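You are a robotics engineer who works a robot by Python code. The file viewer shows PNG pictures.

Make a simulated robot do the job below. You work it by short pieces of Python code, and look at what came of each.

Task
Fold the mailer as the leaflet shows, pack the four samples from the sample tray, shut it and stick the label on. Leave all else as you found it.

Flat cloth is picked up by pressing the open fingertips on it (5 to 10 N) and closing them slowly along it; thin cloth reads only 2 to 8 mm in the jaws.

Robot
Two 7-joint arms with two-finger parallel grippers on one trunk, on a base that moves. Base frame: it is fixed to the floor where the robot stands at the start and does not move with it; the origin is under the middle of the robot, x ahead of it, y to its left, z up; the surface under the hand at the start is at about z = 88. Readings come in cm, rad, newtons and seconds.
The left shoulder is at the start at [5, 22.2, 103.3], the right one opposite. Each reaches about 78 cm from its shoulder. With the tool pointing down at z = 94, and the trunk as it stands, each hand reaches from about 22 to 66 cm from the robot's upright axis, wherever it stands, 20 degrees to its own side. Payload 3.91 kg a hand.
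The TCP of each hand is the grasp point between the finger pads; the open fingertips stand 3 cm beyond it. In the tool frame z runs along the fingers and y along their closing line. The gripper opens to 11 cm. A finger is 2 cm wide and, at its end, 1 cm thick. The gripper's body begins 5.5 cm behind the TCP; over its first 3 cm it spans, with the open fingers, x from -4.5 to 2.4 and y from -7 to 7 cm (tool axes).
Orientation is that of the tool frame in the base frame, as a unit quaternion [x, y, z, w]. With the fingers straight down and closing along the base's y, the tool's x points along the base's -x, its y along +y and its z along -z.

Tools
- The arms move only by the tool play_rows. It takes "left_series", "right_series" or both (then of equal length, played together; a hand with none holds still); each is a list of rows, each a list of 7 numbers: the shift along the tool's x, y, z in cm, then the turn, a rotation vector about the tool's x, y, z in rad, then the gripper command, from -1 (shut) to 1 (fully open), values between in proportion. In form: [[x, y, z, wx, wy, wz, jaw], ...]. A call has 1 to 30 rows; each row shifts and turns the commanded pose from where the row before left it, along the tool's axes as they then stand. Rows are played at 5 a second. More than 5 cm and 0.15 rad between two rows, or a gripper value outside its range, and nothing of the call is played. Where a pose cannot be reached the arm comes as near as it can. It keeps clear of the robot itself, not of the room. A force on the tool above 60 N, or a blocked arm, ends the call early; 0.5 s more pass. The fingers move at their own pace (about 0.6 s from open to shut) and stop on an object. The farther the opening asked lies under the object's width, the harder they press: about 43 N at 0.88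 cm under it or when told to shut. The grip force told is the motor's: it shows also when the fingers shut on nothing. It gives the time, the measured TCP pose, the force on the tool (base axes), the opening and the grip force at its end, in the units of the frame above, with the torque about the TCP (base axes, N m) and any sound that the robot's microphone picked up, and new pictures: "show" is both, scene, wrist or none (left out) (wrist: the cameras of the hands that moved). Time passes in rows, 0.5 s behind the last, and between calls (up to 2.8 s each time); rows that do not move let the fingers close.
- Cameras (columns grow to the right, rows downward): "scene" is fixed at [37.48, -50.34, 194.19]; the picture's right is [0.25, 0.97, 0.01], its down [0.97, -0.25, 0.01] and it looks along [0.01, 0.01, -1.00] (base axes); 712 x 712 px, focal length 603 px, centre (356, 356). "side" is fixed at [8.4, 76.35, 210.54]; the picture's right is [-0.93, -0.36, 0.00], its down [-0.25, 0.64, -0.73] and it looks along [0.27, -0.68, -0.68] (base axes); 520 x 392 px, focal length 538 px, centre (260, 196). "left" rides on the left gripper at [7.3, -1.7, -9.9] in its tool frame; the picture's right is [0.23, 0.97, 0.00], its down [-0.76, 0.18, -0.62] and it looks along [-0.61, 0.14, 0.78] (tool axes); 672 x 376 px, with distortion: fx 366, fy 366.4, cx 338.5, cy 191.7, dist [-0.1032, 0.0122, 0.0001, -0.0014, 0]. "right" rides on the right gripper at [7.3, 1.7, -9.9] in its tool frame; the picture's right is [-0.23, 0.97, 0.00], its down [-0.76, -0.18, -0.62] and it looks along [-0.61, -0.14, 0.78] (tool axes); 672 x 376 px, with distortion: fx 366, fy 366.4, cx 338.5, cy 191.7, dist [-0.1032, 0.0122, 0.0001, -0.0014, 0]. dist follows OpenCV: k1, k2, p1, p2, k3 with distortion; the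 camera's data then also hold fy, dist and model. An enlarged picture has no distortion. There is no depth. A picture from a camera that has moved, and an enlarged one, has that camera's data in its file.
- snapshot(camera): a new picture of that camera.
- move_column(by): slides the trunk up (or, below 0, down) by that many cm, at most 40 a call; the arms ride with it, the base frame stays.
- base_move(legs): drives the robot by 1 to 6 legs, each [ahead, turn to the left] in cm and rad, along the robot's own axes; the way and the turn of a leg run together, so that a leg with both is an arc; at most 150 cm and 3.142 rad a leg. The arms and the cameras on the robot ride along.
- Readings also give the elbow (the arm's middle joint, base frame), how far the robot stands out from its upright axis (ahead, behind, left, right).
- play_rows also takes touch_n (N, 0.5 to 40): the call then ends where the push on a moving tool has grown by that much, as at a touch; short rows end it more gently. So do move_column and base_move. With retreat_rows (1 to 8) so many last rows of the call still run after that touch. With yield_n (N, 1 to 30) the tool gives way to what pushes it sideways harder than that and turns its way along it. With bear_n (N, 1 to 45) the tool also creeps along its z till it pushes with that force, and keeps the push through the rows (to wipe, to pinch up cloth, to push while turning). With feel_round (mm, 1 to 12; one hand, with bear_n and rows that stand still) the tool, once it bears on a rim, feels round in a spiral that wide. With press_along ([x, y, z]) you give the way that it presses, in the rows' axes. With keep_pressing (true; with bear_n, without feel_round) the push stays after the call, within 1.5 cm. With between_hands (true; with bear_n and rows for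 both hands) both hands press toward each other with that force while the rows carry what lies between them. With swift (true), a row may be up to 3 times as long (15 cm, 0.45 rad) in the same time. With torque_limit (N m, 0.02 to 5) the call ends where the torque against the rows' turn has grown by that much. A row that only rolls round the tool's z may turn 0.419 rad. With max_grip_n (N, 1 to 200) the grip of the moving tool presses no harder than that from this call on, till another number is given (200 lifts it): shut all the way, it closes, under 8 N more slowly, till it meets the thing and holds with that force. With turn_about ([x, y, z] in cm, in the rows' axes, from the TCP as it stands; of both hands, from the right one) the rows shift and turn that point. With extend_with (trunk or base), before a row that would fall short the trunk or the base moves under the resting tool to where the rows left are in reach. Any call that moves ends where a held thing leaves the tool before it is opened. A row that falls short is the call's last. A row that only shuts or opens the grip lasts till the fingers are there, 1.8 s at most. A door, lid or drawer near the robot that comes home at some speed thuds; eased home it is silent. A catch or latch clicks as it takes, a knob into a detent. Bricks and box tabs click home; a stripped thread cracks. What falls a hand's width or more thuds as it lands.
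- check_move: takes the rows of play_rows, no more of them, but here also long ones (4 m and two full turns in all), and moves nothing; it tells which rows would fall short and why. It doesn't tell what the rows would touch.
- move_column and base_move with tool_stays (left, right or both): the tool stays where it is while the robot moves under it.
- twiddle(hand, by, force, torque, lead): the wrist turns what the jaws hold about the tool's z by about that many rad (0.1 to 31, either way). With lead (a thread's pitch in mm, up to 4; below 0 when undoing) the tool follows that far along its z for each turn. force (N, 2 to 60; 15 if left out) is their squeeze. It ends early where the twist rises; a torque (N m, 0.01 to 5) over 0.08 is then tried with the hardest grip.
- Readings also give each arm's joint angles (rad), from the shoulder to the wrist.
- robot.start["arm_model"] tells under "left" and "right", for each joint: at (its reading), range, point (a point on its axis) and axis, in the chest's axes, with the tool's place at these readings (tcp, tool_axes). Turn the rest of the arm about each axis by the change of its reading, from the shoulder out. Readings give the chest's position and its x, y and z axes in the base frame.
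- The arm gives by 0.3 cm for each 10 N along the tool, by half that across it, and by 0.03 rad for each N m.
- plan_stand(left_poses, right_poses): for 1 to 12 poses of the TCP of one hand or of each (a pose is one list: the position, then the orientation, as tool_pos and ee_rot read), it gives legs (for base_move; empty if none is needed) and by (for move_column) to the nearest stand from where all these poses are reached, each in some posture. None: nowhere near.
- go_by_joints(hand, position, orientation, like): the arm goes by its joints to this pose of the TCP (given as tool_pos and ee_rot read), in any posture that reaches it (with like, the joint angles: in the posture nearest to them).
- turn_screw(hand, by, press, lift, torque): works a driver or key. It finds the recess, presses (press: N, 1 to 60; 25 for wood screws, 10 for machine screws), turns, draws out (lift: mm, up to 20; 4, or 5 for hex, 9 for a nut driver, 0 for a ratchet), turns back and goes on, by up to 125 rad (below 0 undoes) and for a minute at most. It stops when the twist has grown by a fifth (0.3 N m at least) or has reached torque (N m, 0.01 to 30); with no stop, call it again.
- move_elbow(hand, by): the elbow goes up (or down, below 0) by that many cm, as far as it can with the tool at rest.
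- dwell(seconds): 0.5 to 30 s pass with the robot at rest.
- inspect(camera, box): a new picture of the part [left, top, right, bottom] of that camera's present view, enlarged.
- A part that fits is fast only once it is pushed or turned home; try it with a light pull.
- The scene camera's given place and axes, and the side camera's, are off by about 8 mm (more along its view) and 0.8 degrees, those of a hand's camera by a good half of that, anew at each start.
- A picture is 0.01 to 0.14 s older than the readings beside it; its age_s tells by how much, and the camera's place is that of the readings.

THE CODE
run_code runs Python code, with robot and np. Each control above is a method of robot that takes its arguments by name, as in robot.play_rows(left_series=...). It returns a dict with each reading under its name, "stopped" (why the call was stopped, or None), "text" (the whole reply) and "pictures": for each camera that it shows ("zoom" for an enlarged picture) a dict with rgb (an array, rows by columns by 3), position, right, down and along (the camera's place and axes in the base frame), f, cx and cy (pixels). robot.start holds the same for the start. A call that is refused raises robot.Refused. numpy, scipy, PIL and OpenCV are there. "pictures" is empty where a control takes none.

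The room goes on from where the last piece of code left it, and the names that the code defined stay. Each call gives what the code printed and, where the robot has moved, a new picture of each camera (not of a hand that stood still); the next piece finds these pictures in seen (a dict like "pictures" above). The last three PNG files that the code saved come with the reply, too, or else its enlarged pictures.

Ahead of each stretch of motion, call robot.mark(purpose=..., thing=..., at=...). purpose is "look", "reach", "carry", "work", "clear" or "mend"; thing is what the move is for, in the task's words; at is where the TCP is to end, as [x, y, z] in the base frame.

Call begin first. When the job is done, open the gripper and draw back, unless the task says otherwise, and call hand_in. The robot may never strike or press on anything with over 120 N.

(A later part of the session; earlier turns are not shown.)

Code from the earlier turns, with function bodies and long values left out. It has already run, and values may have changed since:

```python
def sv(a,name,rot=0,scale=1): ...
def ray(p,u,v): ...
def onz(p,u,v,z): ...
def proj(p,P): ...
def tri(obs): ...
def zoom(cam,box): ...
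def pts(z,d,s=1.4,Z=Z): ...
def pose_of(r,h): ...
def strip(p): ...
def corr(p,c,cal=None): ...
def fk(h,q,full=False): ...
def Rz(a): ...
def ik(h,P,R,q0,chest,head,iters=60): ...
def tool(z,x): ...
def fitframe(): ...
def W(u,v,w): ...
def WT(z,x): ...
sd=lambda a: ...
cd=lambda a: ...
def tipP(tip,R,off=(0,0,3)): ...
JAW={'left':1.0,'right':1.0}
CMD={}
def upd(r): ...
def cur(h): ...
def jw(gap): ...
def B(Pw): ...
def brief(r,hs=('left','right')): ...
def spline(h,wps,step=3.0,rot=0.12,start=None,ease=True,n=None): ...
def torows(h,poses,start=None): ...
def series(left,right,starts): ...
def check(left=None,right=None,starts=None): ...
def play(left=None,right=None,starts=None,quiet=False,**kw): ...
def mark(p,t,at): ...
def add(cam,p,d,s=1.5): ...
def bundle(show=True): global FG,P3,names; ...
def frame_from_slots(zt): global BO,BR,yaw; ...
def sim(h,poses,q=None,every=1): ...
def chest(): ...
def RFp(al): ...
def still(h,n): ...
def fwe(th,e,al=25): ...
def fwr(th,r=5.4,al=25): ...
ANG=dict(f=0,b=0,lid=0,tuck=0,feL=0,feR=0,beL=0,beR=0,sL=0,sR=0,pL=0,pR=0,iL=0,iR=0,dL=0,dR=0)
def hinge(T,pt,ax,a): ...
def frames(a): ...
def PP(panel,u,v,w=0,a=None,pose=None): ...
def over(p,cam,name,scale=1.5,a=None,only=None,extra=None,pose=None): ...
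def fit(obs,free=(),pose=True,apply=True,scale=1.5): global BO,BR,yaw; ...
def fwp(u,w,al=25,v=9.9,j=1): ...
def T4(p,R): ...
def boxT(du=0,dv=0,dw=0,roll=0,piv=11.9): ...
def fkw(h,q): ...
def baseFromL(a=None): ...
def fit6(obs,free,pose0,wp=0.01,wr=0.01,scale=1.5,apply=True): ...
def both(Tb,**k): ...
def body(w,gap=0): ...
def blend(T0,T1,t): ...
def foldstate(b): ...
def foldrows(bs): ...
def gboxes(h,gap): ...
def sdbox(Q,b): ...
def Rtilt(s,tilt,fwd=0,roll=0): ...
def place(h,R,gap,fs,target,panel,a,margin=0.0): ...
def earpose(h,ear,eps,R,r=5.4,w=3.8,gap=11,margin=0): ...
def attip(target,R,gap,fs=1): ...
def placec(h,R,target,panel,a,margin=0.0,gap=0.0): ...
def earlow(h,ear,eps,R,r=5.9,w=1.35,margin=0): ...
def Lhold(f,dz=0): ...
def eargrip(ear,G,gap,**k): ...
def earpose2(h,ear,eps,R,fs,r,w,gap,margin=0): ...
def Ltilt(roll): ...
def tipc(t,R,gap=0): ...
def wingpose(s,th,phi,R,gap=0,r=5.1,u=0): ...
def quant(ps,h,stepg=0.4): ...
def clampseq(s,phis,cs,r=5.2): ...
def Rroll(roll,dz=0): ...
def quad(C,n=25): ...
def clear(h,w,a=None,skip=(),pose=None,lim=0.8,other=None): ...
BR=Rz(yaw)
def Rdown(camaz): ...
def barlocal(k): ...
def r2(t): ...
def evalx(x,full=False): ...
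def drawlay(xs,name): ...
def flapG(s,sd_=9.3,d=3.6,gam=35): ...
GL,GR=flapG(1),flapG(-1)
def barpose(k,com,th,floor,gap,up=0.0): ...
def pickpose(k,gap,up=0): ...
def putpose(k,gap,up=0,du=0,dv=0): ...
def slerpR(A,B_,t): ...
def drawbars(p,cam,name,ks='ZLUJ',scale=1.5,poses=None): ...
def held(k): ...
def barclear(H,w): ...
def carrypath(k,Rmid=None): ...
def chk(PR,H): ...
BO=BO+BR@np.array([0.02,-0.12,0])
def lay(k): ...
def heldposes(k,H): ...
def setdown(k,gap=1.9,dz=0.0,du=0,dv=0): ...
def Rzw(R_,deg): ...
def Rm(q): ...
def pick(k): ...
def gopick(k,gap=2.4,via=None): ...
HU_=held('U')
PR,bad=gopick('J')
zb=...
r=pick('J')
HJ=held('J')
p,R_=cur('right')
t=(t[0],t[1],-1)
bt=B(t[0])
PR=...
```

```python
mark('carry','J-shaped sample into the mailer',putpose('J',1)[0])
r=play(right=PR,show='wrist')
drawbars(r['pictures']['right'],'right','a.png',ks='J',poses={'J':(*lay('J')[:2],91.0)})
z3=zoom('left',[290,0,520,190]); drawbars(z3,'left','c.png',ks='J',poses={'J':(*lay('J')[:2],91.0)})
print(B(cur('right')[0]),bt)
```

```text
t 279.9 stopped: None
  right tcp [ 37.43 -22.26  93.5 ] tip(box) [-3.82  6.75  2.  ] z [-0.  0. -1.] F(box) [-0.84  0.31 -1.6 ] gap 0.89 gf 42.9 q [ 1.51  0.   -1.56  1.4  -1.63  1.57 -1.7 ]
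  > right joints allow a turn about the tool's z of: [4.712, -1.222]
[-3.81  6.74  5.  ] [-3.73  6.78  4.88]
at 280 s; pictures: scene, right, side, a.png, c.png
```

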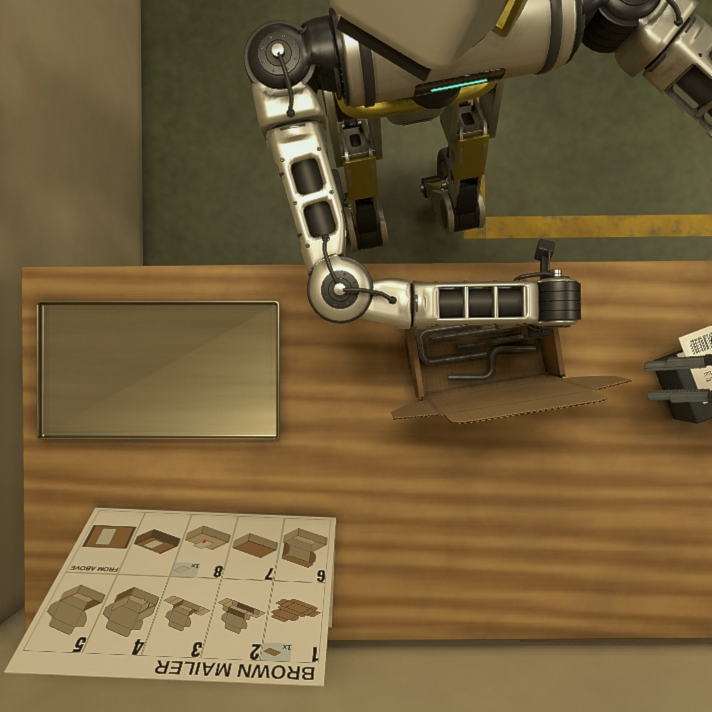

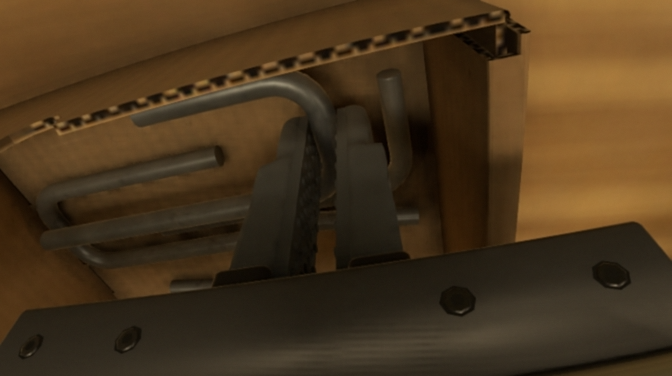

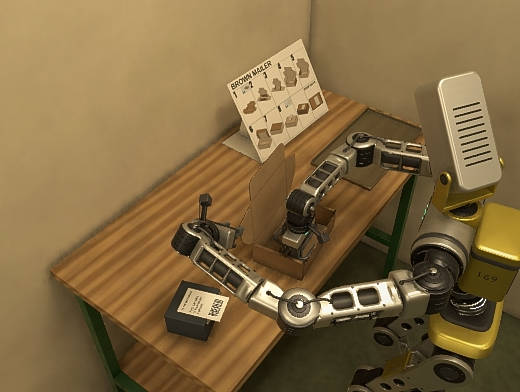

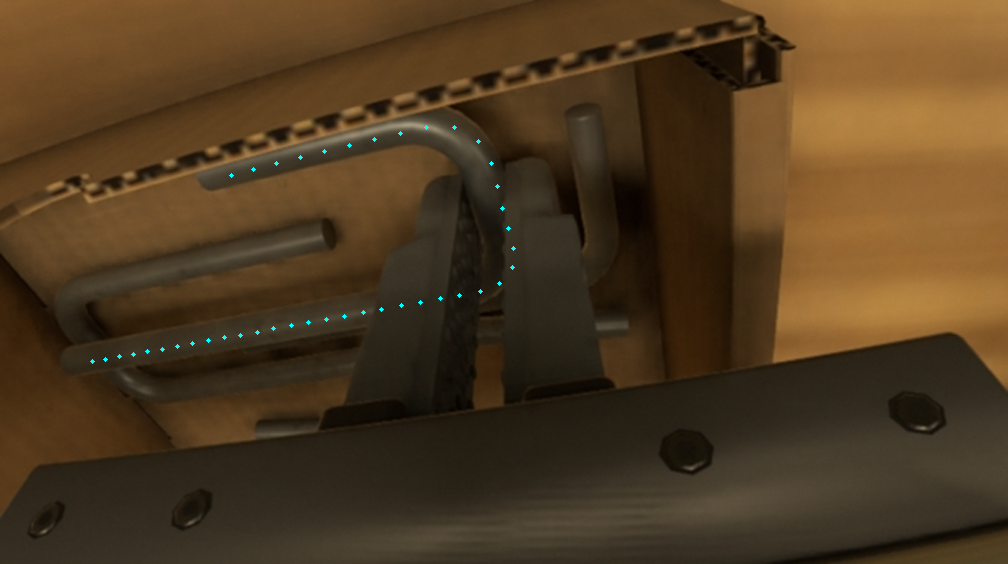

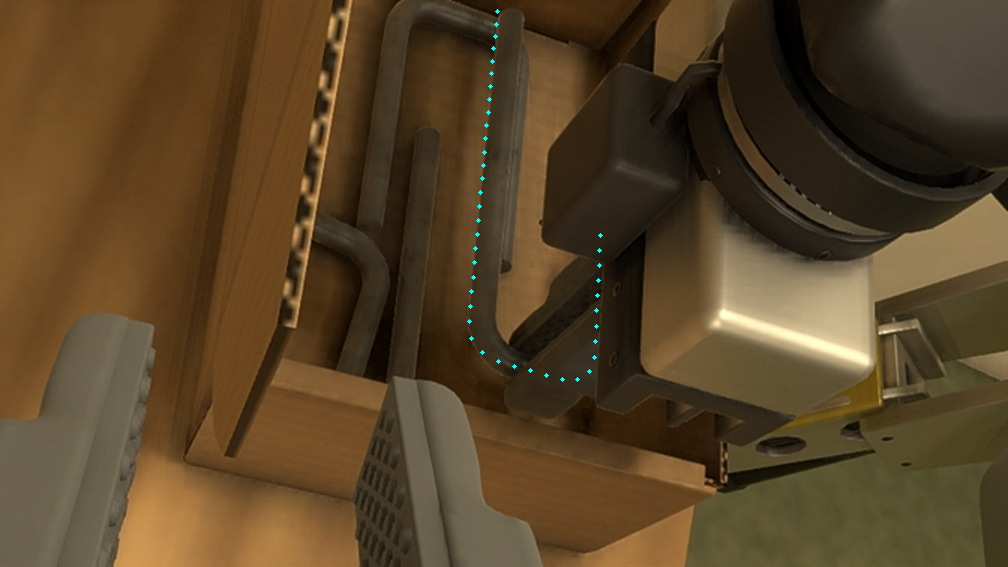

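```python
r=setdown('J',gap=1.6,dz=0.05,du=0.1,dv=0.1)
gr=eargrip('dR',GR,3.0)[0]; preR=(gr[0]-5.0*gr[1][:,2],gr[1],jw(3.0)); pr,Rr=cur('right'); b0=B(pr); g0=JAW['right']
PR=spline('right',[(W(b0[0],b0[1],6.5),Rr,g0),(W(-3,3,12),slerpR(Rr,preR[1],0.05),g0),(W(-1.5,-14,17),slerpR(Rr,preR[1],0.45),g0),(W(4,-23,20.3),slerpR(Rr,preR[1],0.88),g0),preR],step=4,rot=0.13)
PR=[(p,R_,g0 if i<10 else jw(3)) for i,(p,R_,j) in enumerate(PR)]
bad=[(i,c_) for i,w in enumerate(PR) for c_ in [clear('right',w,lim=0.9,skip=('base',))] if c_]; print(len(PR),bad)
if not bad:
    mark('reach','right side flap of the lid',gr[0])
    r=play(right=PR,show='wrist')
    over(r['pictures']['right'],'right','a.png',only=('dR','lid','tuck','b','f','pR'))
    over(robot.snapshot(camera='left')['pictures']['left'],'left','c.png',only=('dL','lid','tuck','b','f','pL'))
    zb=zoom('scene',[380,240,640,440]); over(zb,'scene','b.png',only=('dL','dR','lid','tuck','b','f','pL','pR'))
```

```text
t 281.4 stopped: None
  right tcp [ 37.51 -22.12  91.49] tip(box) [-3.74  6.87 -0.01] z [ 0. -0. -1.] F(box) [0.34 0.64 0.  ] gap 1.62 gf 0.0 q [ 1.49 -0.01 -1.58  1.38 -1.65  1.55 -1.7 ]
  > right joints allow a turn about the tool's z of: [4.712, -1.222]
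21 []
t 286.1 stopped: None
  right tcp [ 47.45 -50.92 109.39] tip(box) [  8.97 -18.27  19.18] z [-0.05  0.82 -0.57] F(box) [-0.97 -0.3  -0.9 ] gap 3.0 gf 0.0 q [ 1.45  0.77 -1.1   1.13 -0.9   1.54 -1.07]
  > right joints allow a turn about the tool's z of: [4.363, -1.92]
at 286 s; pictures: scene, right, side, a.png, c.png, b.png
```

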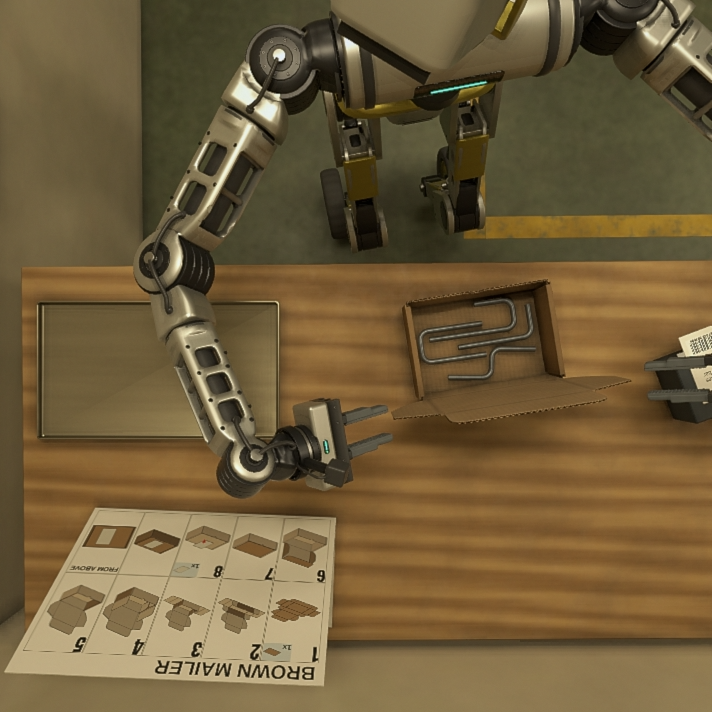

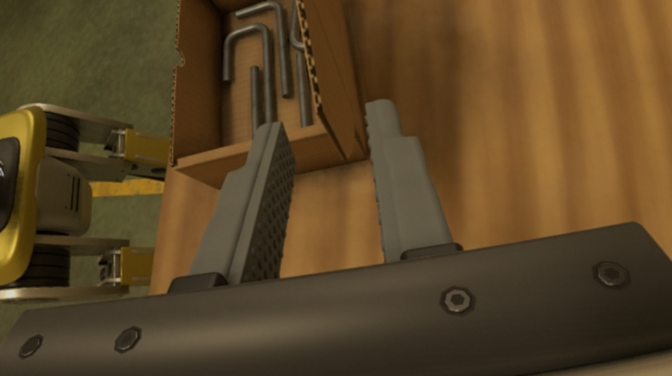

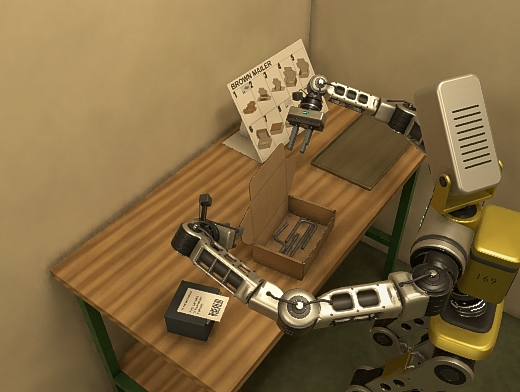

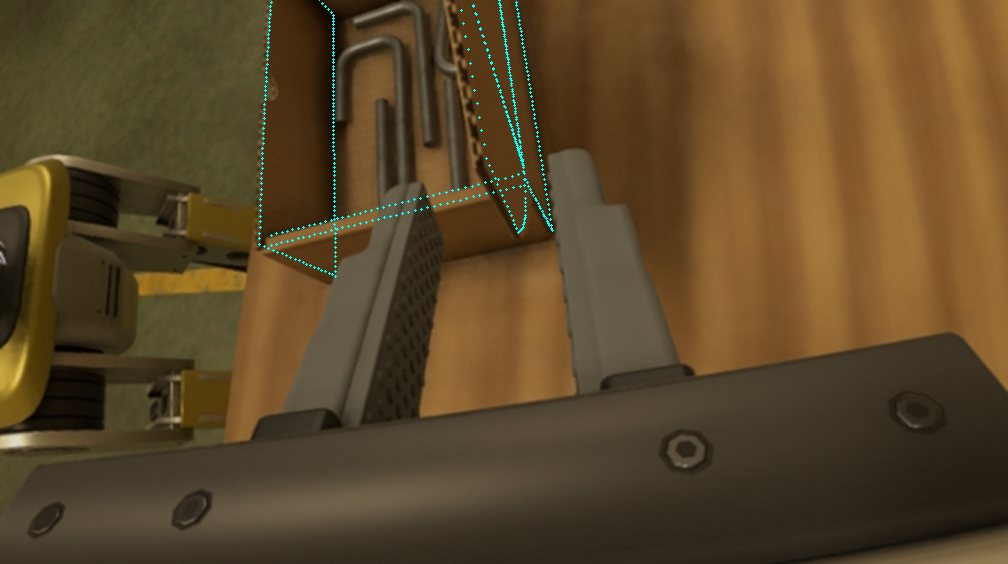

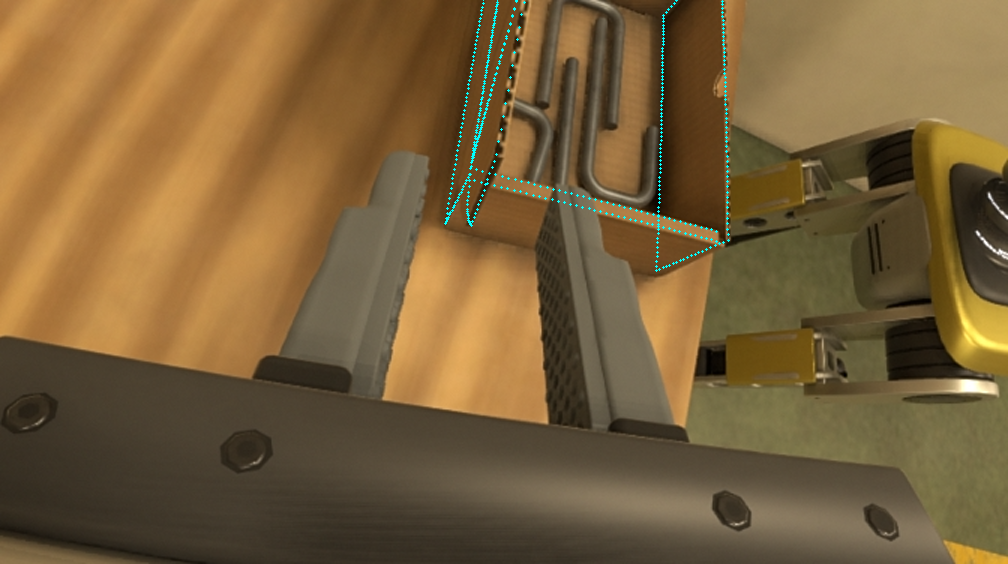

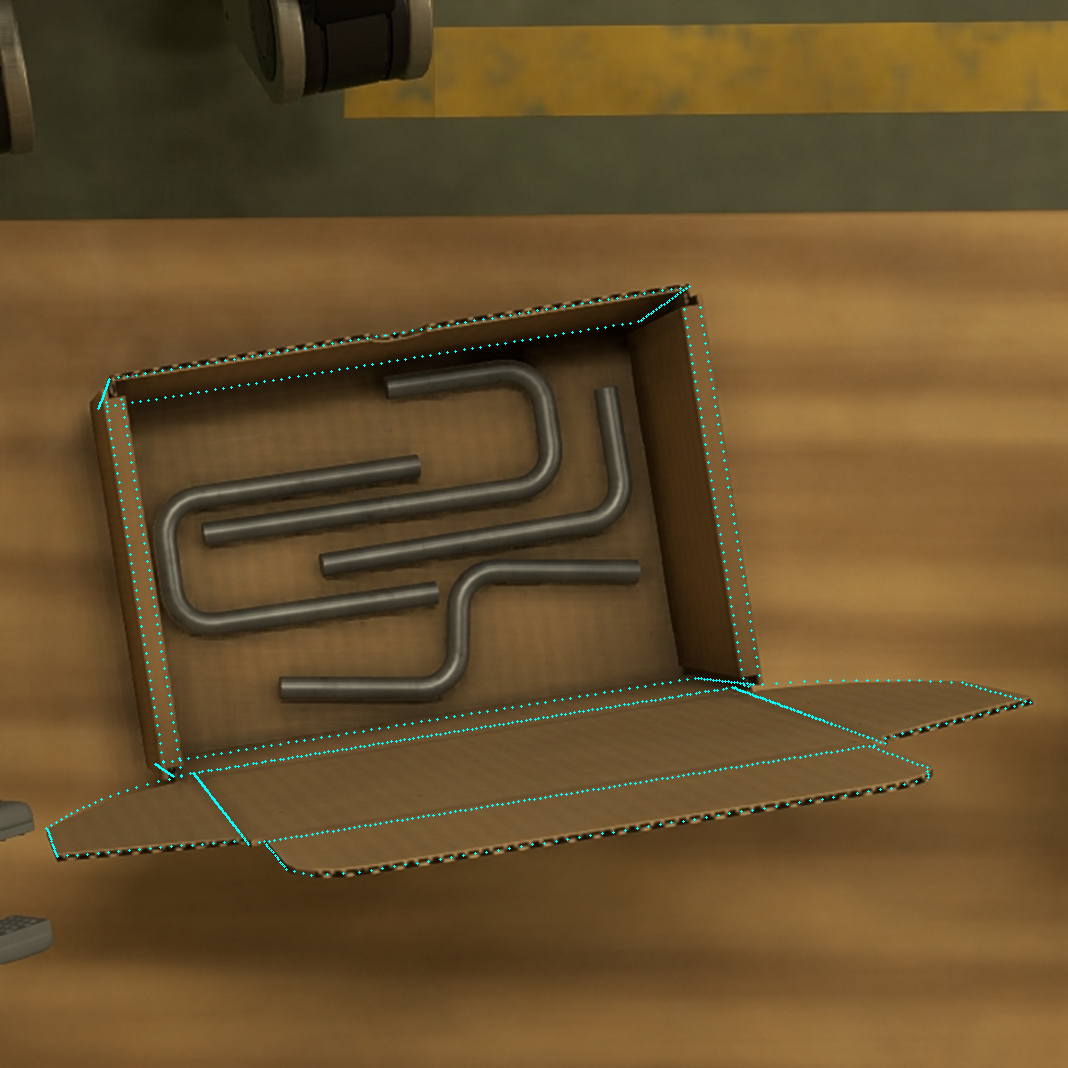

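```python
c=corr(zb,'scene')
for q in [(615,327),(150,402),(185,754),(683,673),(430,715)]: print(q,B(onz(c,q[0]/1.5,q[1]/1.5,88.5)))
zz=zoom('scene',[505,265,575,335]); sv(np.clip(zz['rgb']*1.8,0,255),'a.png',0,1.5)
zy=zoom('scene',[520,345,590,415]); sv(np.clip(zy['rgb']*1.8,0,255),'b.png',0,1.5)
zx=zoom('scene',[385,360,455,430]); sv(np.clip(zx['rgb']*1.8,0,255),'c.png',0,1.5)
```

```text
(615, 327) [-7.58 10.56  0.  ]
(150, 402) [-7.55 -9.4   0.  ]
(185, 754) [  7.45 -10.29   0.  ]
(683, 673) [ 7.37 11.09  0.  ]
(430, 715) [7.44 0.23 0.  ]
at 286 s; pictures: a.png, b.png, c.png
```

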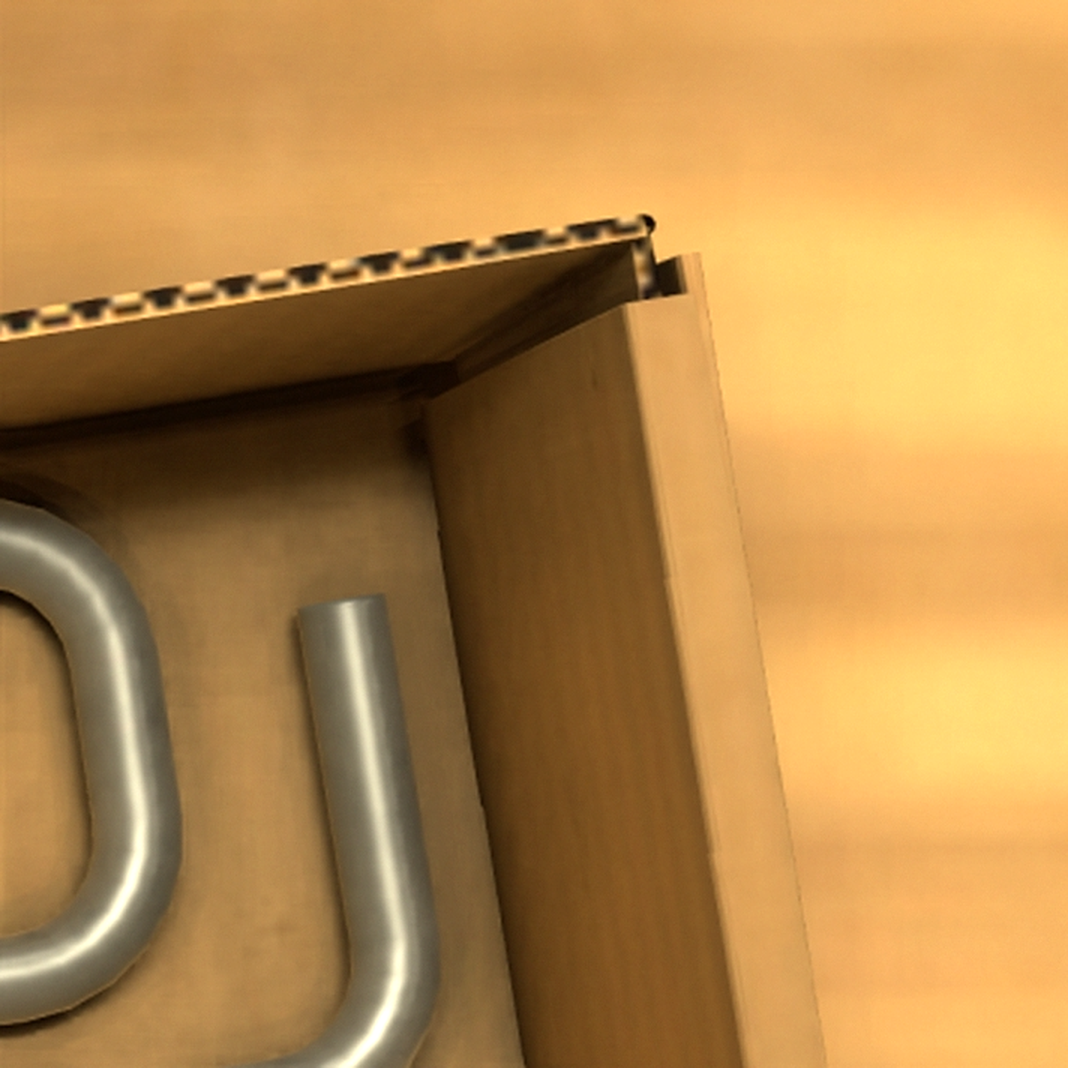

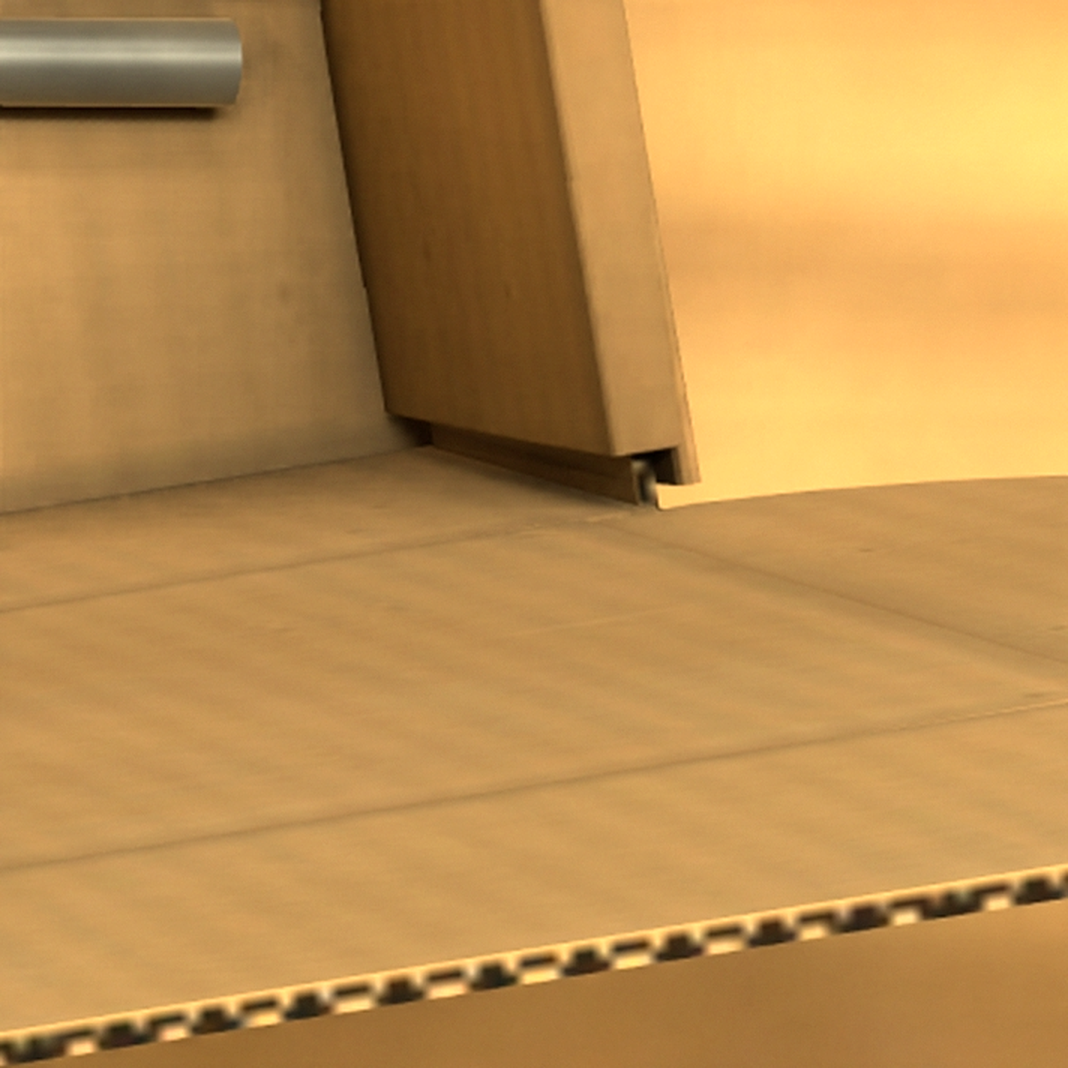

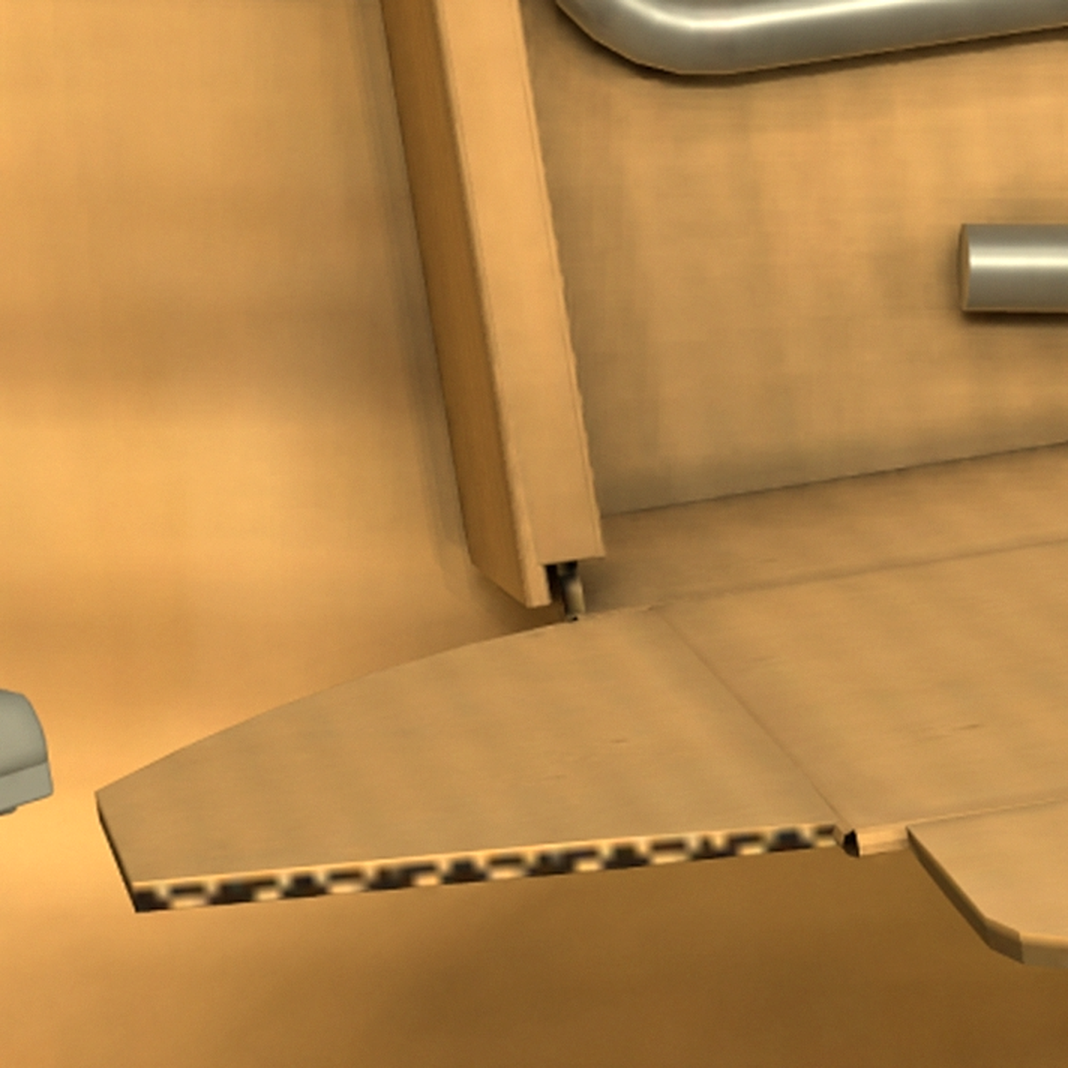

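```python
def bp(p,q,w): return B(onz(corr(p,'scene'),q[0]/1.5,q[1]/1.5,88.5+w)).round(2)
print('front top inner',bp(zz,(640,236),7.2),bp(zz,(0,341),7.2),'outer',bp(zz,(640,213),7.2))
print('front base',bp(zz,(450,362),0),bp(zz,(0,430),0))
print('lid hinge',bp(zy,(610,520),7.15),bp(zy,(0,610),7.15),bp(zx,(660,605),7.15),bp(zx,(1067,540),7.15))
print('tuck crease',bp(zy,(1067,703),22.05),bp(zy,(0,865),22.05),bp(zx,(908,827),22.05))
print('dust crease top',bp(zx,(838,826),21.35),'flap corner',bp(zx,(134,882),19.15),bp(zx,(97,793),13.65))
print('tuck top',bp(zy,(0,1035),28.65),bp(zy,(1067,866),28.65))
print('side tops',bp(zz,(624,305),7.25),bp(zy,(612,456),7.25),bp(zx,(605,555),7.25))
for k,q in (('lid',(15.03,10.78)),('lid',(29.97,10.78)),('dR',(27.02,-17.08)),('dR',(21.52,-17.08)),('tuck',(36.6,0)),('f',(-14.96,0))): print(k,q,B(PP(k,*q,0,ANG,(BO,BR))))
```

```text
front top inner [-8.14 11.44  7.2 ] [-8.11  4.55  7.2 ] outer [-8.38 11.48  7.2 ]
front base [-7.6  11.41  0.  ] [-7.65  6.22  0.  ]
lid hinge [ 8.   11.02  7.15] [7.93 4.47 7.15] [  7.95 -10.61   7.15] [ 7.95 -6.22  7.15]
tuck crease [ 8.95 10.06 22.05] [ 8.89  0.34 22.05] [  8.96 -10.19  22.05]
dust crease top [  8.94 -10.74  21.35] flap corner [  8.68 -17.07  19.15] [  8.35 -17.08  13.65]
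tuck top [ 9.52 -1.52 28.65] [ 9.52  7.43 28.65]
side tops [-7.44 11.14  7.25] [ 7.33 11.12  7.25] [  7.33 -11.11   7.25]
lid (15.03, 10.78) [ 7.67 10.78  7.22]
lid (29.97, 10.78) [ 9.04 10.78 22.09]
dR (27.02, -17.08) [  8.77 -17.08  19.16]
dR (21.52, -17.08) [  8.27 -17.08  13.68]
tuck (36.6, 0) [ 9.65 -0.   28.7 ]
f (-14.96, 0) [-8.25 -0.    7.12]
at 286 s; pictures: none, as the robot has not moved
```

```python
ANG.update(b=87.6,lid=-1.2,f=86.2); BO=BO+BR@np.array([-0.05,0,0])
gl=eargrip('dL',GL,3.0)[0]; gr=eargrip('dR',GR,3.0)[0]
mark('reach','side flaps of the lid',gl[0])
PL=spline('left',[gl],n=4); PR=spline('right',[gr],n=4)
PL=[(p,R_,JAW['left']) for p,R_,j in PL]+[(gl[0],gl[1],-1)]*2; PR=[(p,R_,JAW['right']) for p,R_,j in PR]+[(gr[0],gr[1],-1)]*2
r=play(left=PL,right=PR,show='wrist')
print(B(cur('left')[0]),B(gl[0]),B(cur('right')[0]),B(gr[0]))
over(r['pictures']['right'],'right','a.png',only=('dR','lid','tuck','b','f','pR'))
over(r['pictures']['left'],'left','c.png',only=('dL','lid','tuck','b','f','pL'))
```

```text
t 288.1 stopped: None
  left tcp [ 50.78 -13.59 106.51] tip(box) [ 8.51 14.28 16.3 ] z [-0.04 -0.82 -0.57] F(box) [ 1.5   1.06 -0.2 ] gap 0.21 gf 43.2 q [ 1.46  0.74 -1.22  1.12 -0.85  1.47 -1.16]
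  right tcp [ 47.42 -46.89 106.66] tip(box) [  8.62 -14.26  16.45] z [-0.04  0.82 -0.57] F(box) [-0.51 -0.86  0.8 ] gap 0.22 gf 42.9 q [ 1.41  0.76 -1.15  1.25 -0.92  1.38 -1.04]
  > left joints allow a turn about the tool's z of: [1.92, -4.712]
  > right joints allow a turn about the tool's z of: [4.538, -2.094]
[ 8.62 16.75 18.01] [ 8.76 16.67 18.09] [  8.73 -16.72  18.16] [  8.76 -16.67  18.09]
at 288 s; pictures: scene, right, left, side, a.png, c.png
```

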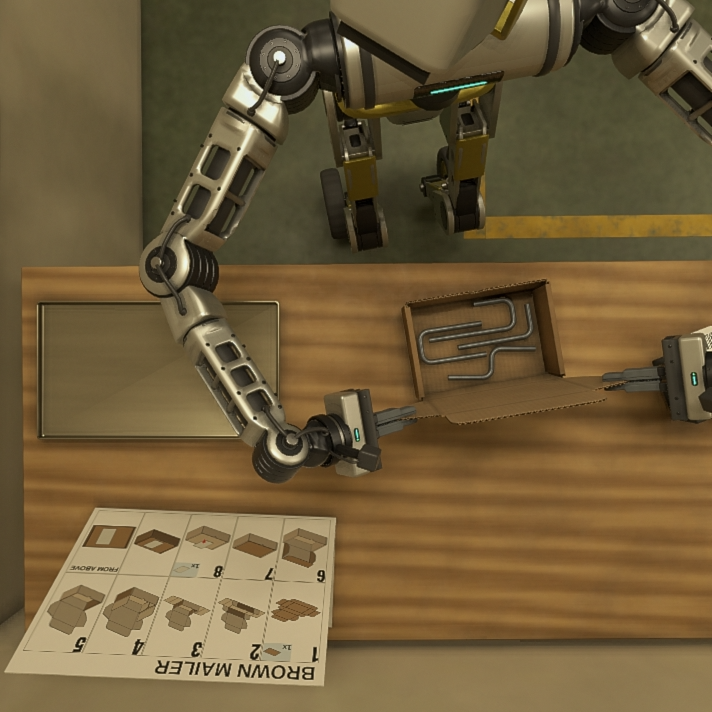

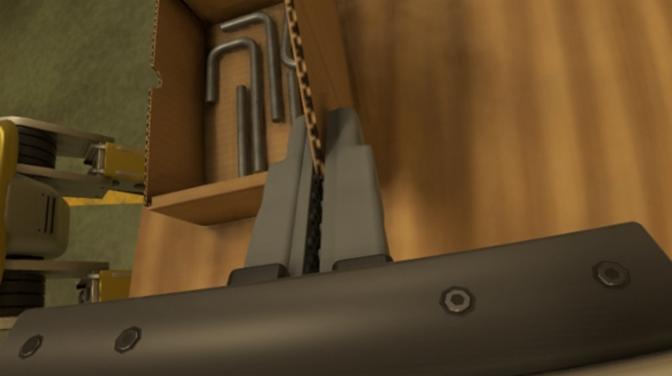

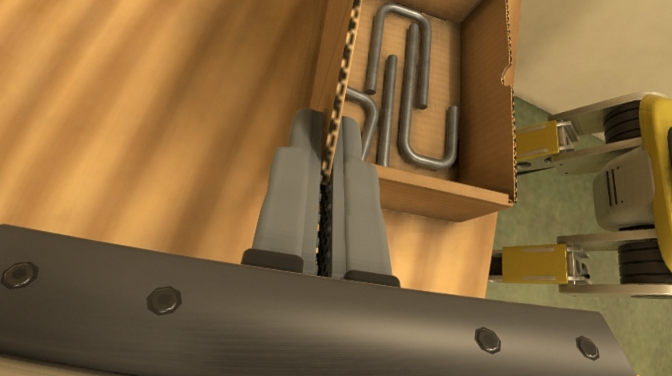

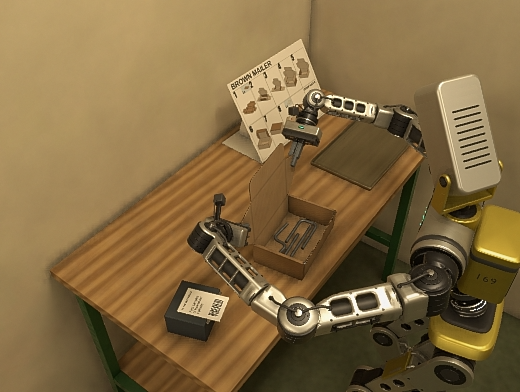

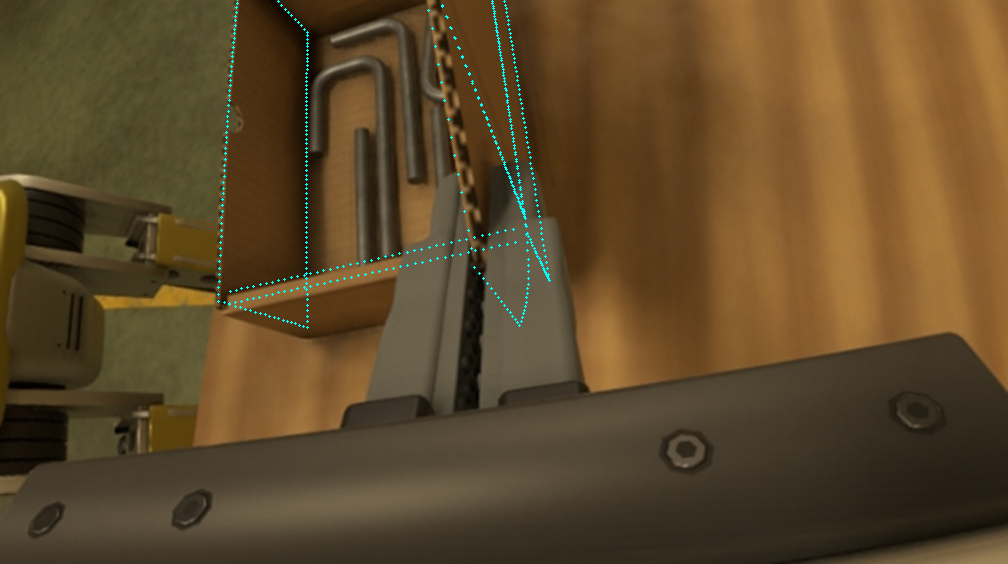

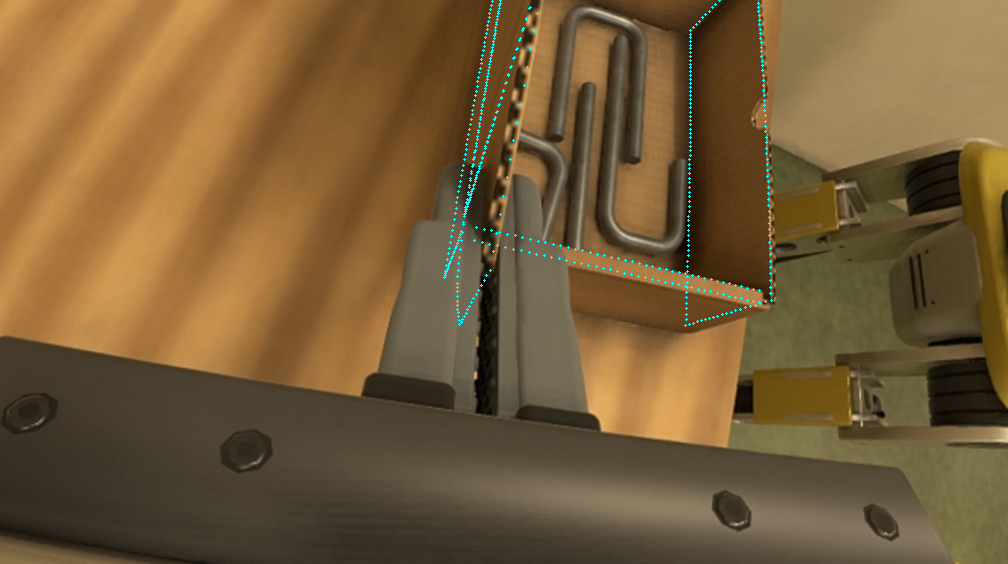

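```python
def Gof(h,pan): p,R_=cur(h); return np.linalg.inv(T4(BO,BR)@frames(ANG)[pan])@T4(p,R_)
GLm,GRm=Gof('left','dL'),Gof('right','dR')
tl=np.r_[4,np.linspace(11,128,17),128,np.linspace(121,86,6)]
tr=np.interp(np.arange(len(tl)),[0,3,18,24],[4,24,55,80])
PL=[(*eargrip('dL',GLm,0,dL=t)[0][:2],-1) for t in tl]; PR=[(*eargrip('dR',GRm,0,dR=t)[0][:2],-1) for t in tr]
for i in range(len(tl)):
    a=dict(ANG,dL=tl[i],dR=tr[i]); c1=clear('left',PL[i],a,skip=('dL',),other=PR[i]); c2=clear('right',PR[i],a,skip=('dR',))
    if c1 or c2: print(i,c1,c2)
sim('left',PL,every=6); check(left=PL,right=PR)
```

```text
0 0.0 [ 1.45  0.79 -1.22  1.22 -0.87  1.38 -1.08] elbow [-19.19  40.62  23.18]
6 0.0 [ 1.61  1.1  -1.45  2.   -1.62  0.79  0.21] elbow [-26.11  46.12  25.99]
12 0.0 [ 1.71  0.7  -1.53  2.17 -2.31  1.52  1.48] elbow [-17.5   38.49  28.56]
18 0.0 [ 1.79  0.24 -1.65  1.75 -2.17  1.98  1.97] elbow [-12.2   25.91  31.38]
24 0.0 [ 1.8   0.78 -1.63  2.2  -2.27  1.36  1.43] elbow [-19.25  40.18  30.18]
25 rows; every row is in reach
at 288 s; pictures: scene, side
```

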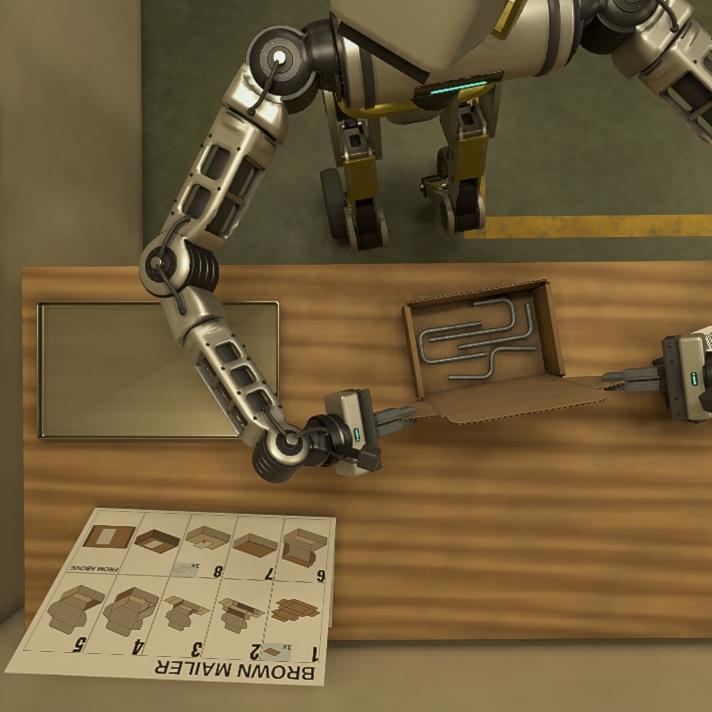

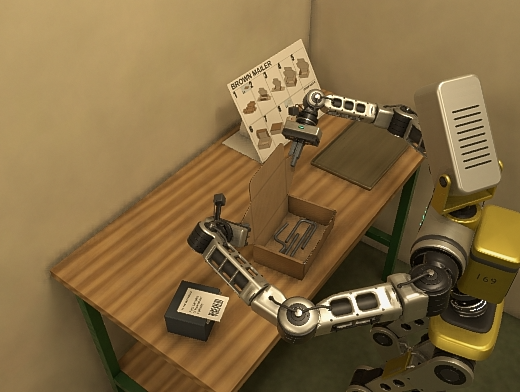

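```python
mark('work','side flaps of the lid, folded inward',PL[-1][0])
r=play(left=PL,right=PR)
ANG.update(dL=86,dR=80)
print(BR.T@np.array(r['left_ft_torque']),BR.T@np.array(r['right_ft_torque']))
if not r['stopped']:
    r=play(left=[(PL[-1][0],PL[-1][1],jw(2.4))]*2,starts={'left':CMD['left']},show='wrist')
    over(r['pictures']['left'],'left','c.png',only=('dL','lid','tuck','b','f','pL'))
    zb=zoom('scene',[380,240,640,440]); over(zb,'scene','b.png',only=('dL','dR','lid','tuck','b','f','pL','pR'))
```

```text
t 293.4 stopped: None
  left tcp [ 44.39 -18.71 107.09] tip(box) [ 5.15 10.82 16.74] z [ 0.79 -0.06 -0.62] F(box) [ 0.63 -2.15  2.1 ] gap 0.21 gf 43.0 q [ 1.91  0.76 -1.75  2.2  -2.24  1.3   1.49]
  right tcp [ 42.15 -41.53 106.98] tip(box) [  5.25 -11.5   16.62] z [ 0.77  0.14 -0.62] F(box) [0.55 1.47 2.  ] gap 0.22 gf 42.9 q [ 1.61  0.76 -1.41  2.21 -2.31  1.44  1.31]
  > left joints allow a turn about the tool's z of: [4.887, -2.269]
  > right joints allow a turn about the tool's z of: [2.443, -4.887]
[ 0.04 -0.27 -0.12] [-0.11 -0.01  0.13]
t 294.1 stopped: None
  left tcp [ 44.31 -18.62 106.8 ] tip(box) [ 5.07 10.91 16.45] z [ 0.79 -0.05 -0.62] F(box) [-0.5  -0.05  0.3 ] gap 2.37 gf 0.1 q [ 1.91  0.77 -1.75  2.2  -2.25  1.31  1.49]
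  > left joints allow a turn about the tool's z of: [4.887, -2.269]
at 294 s; pictures: scene, right, left, side, c.png, b.png
```

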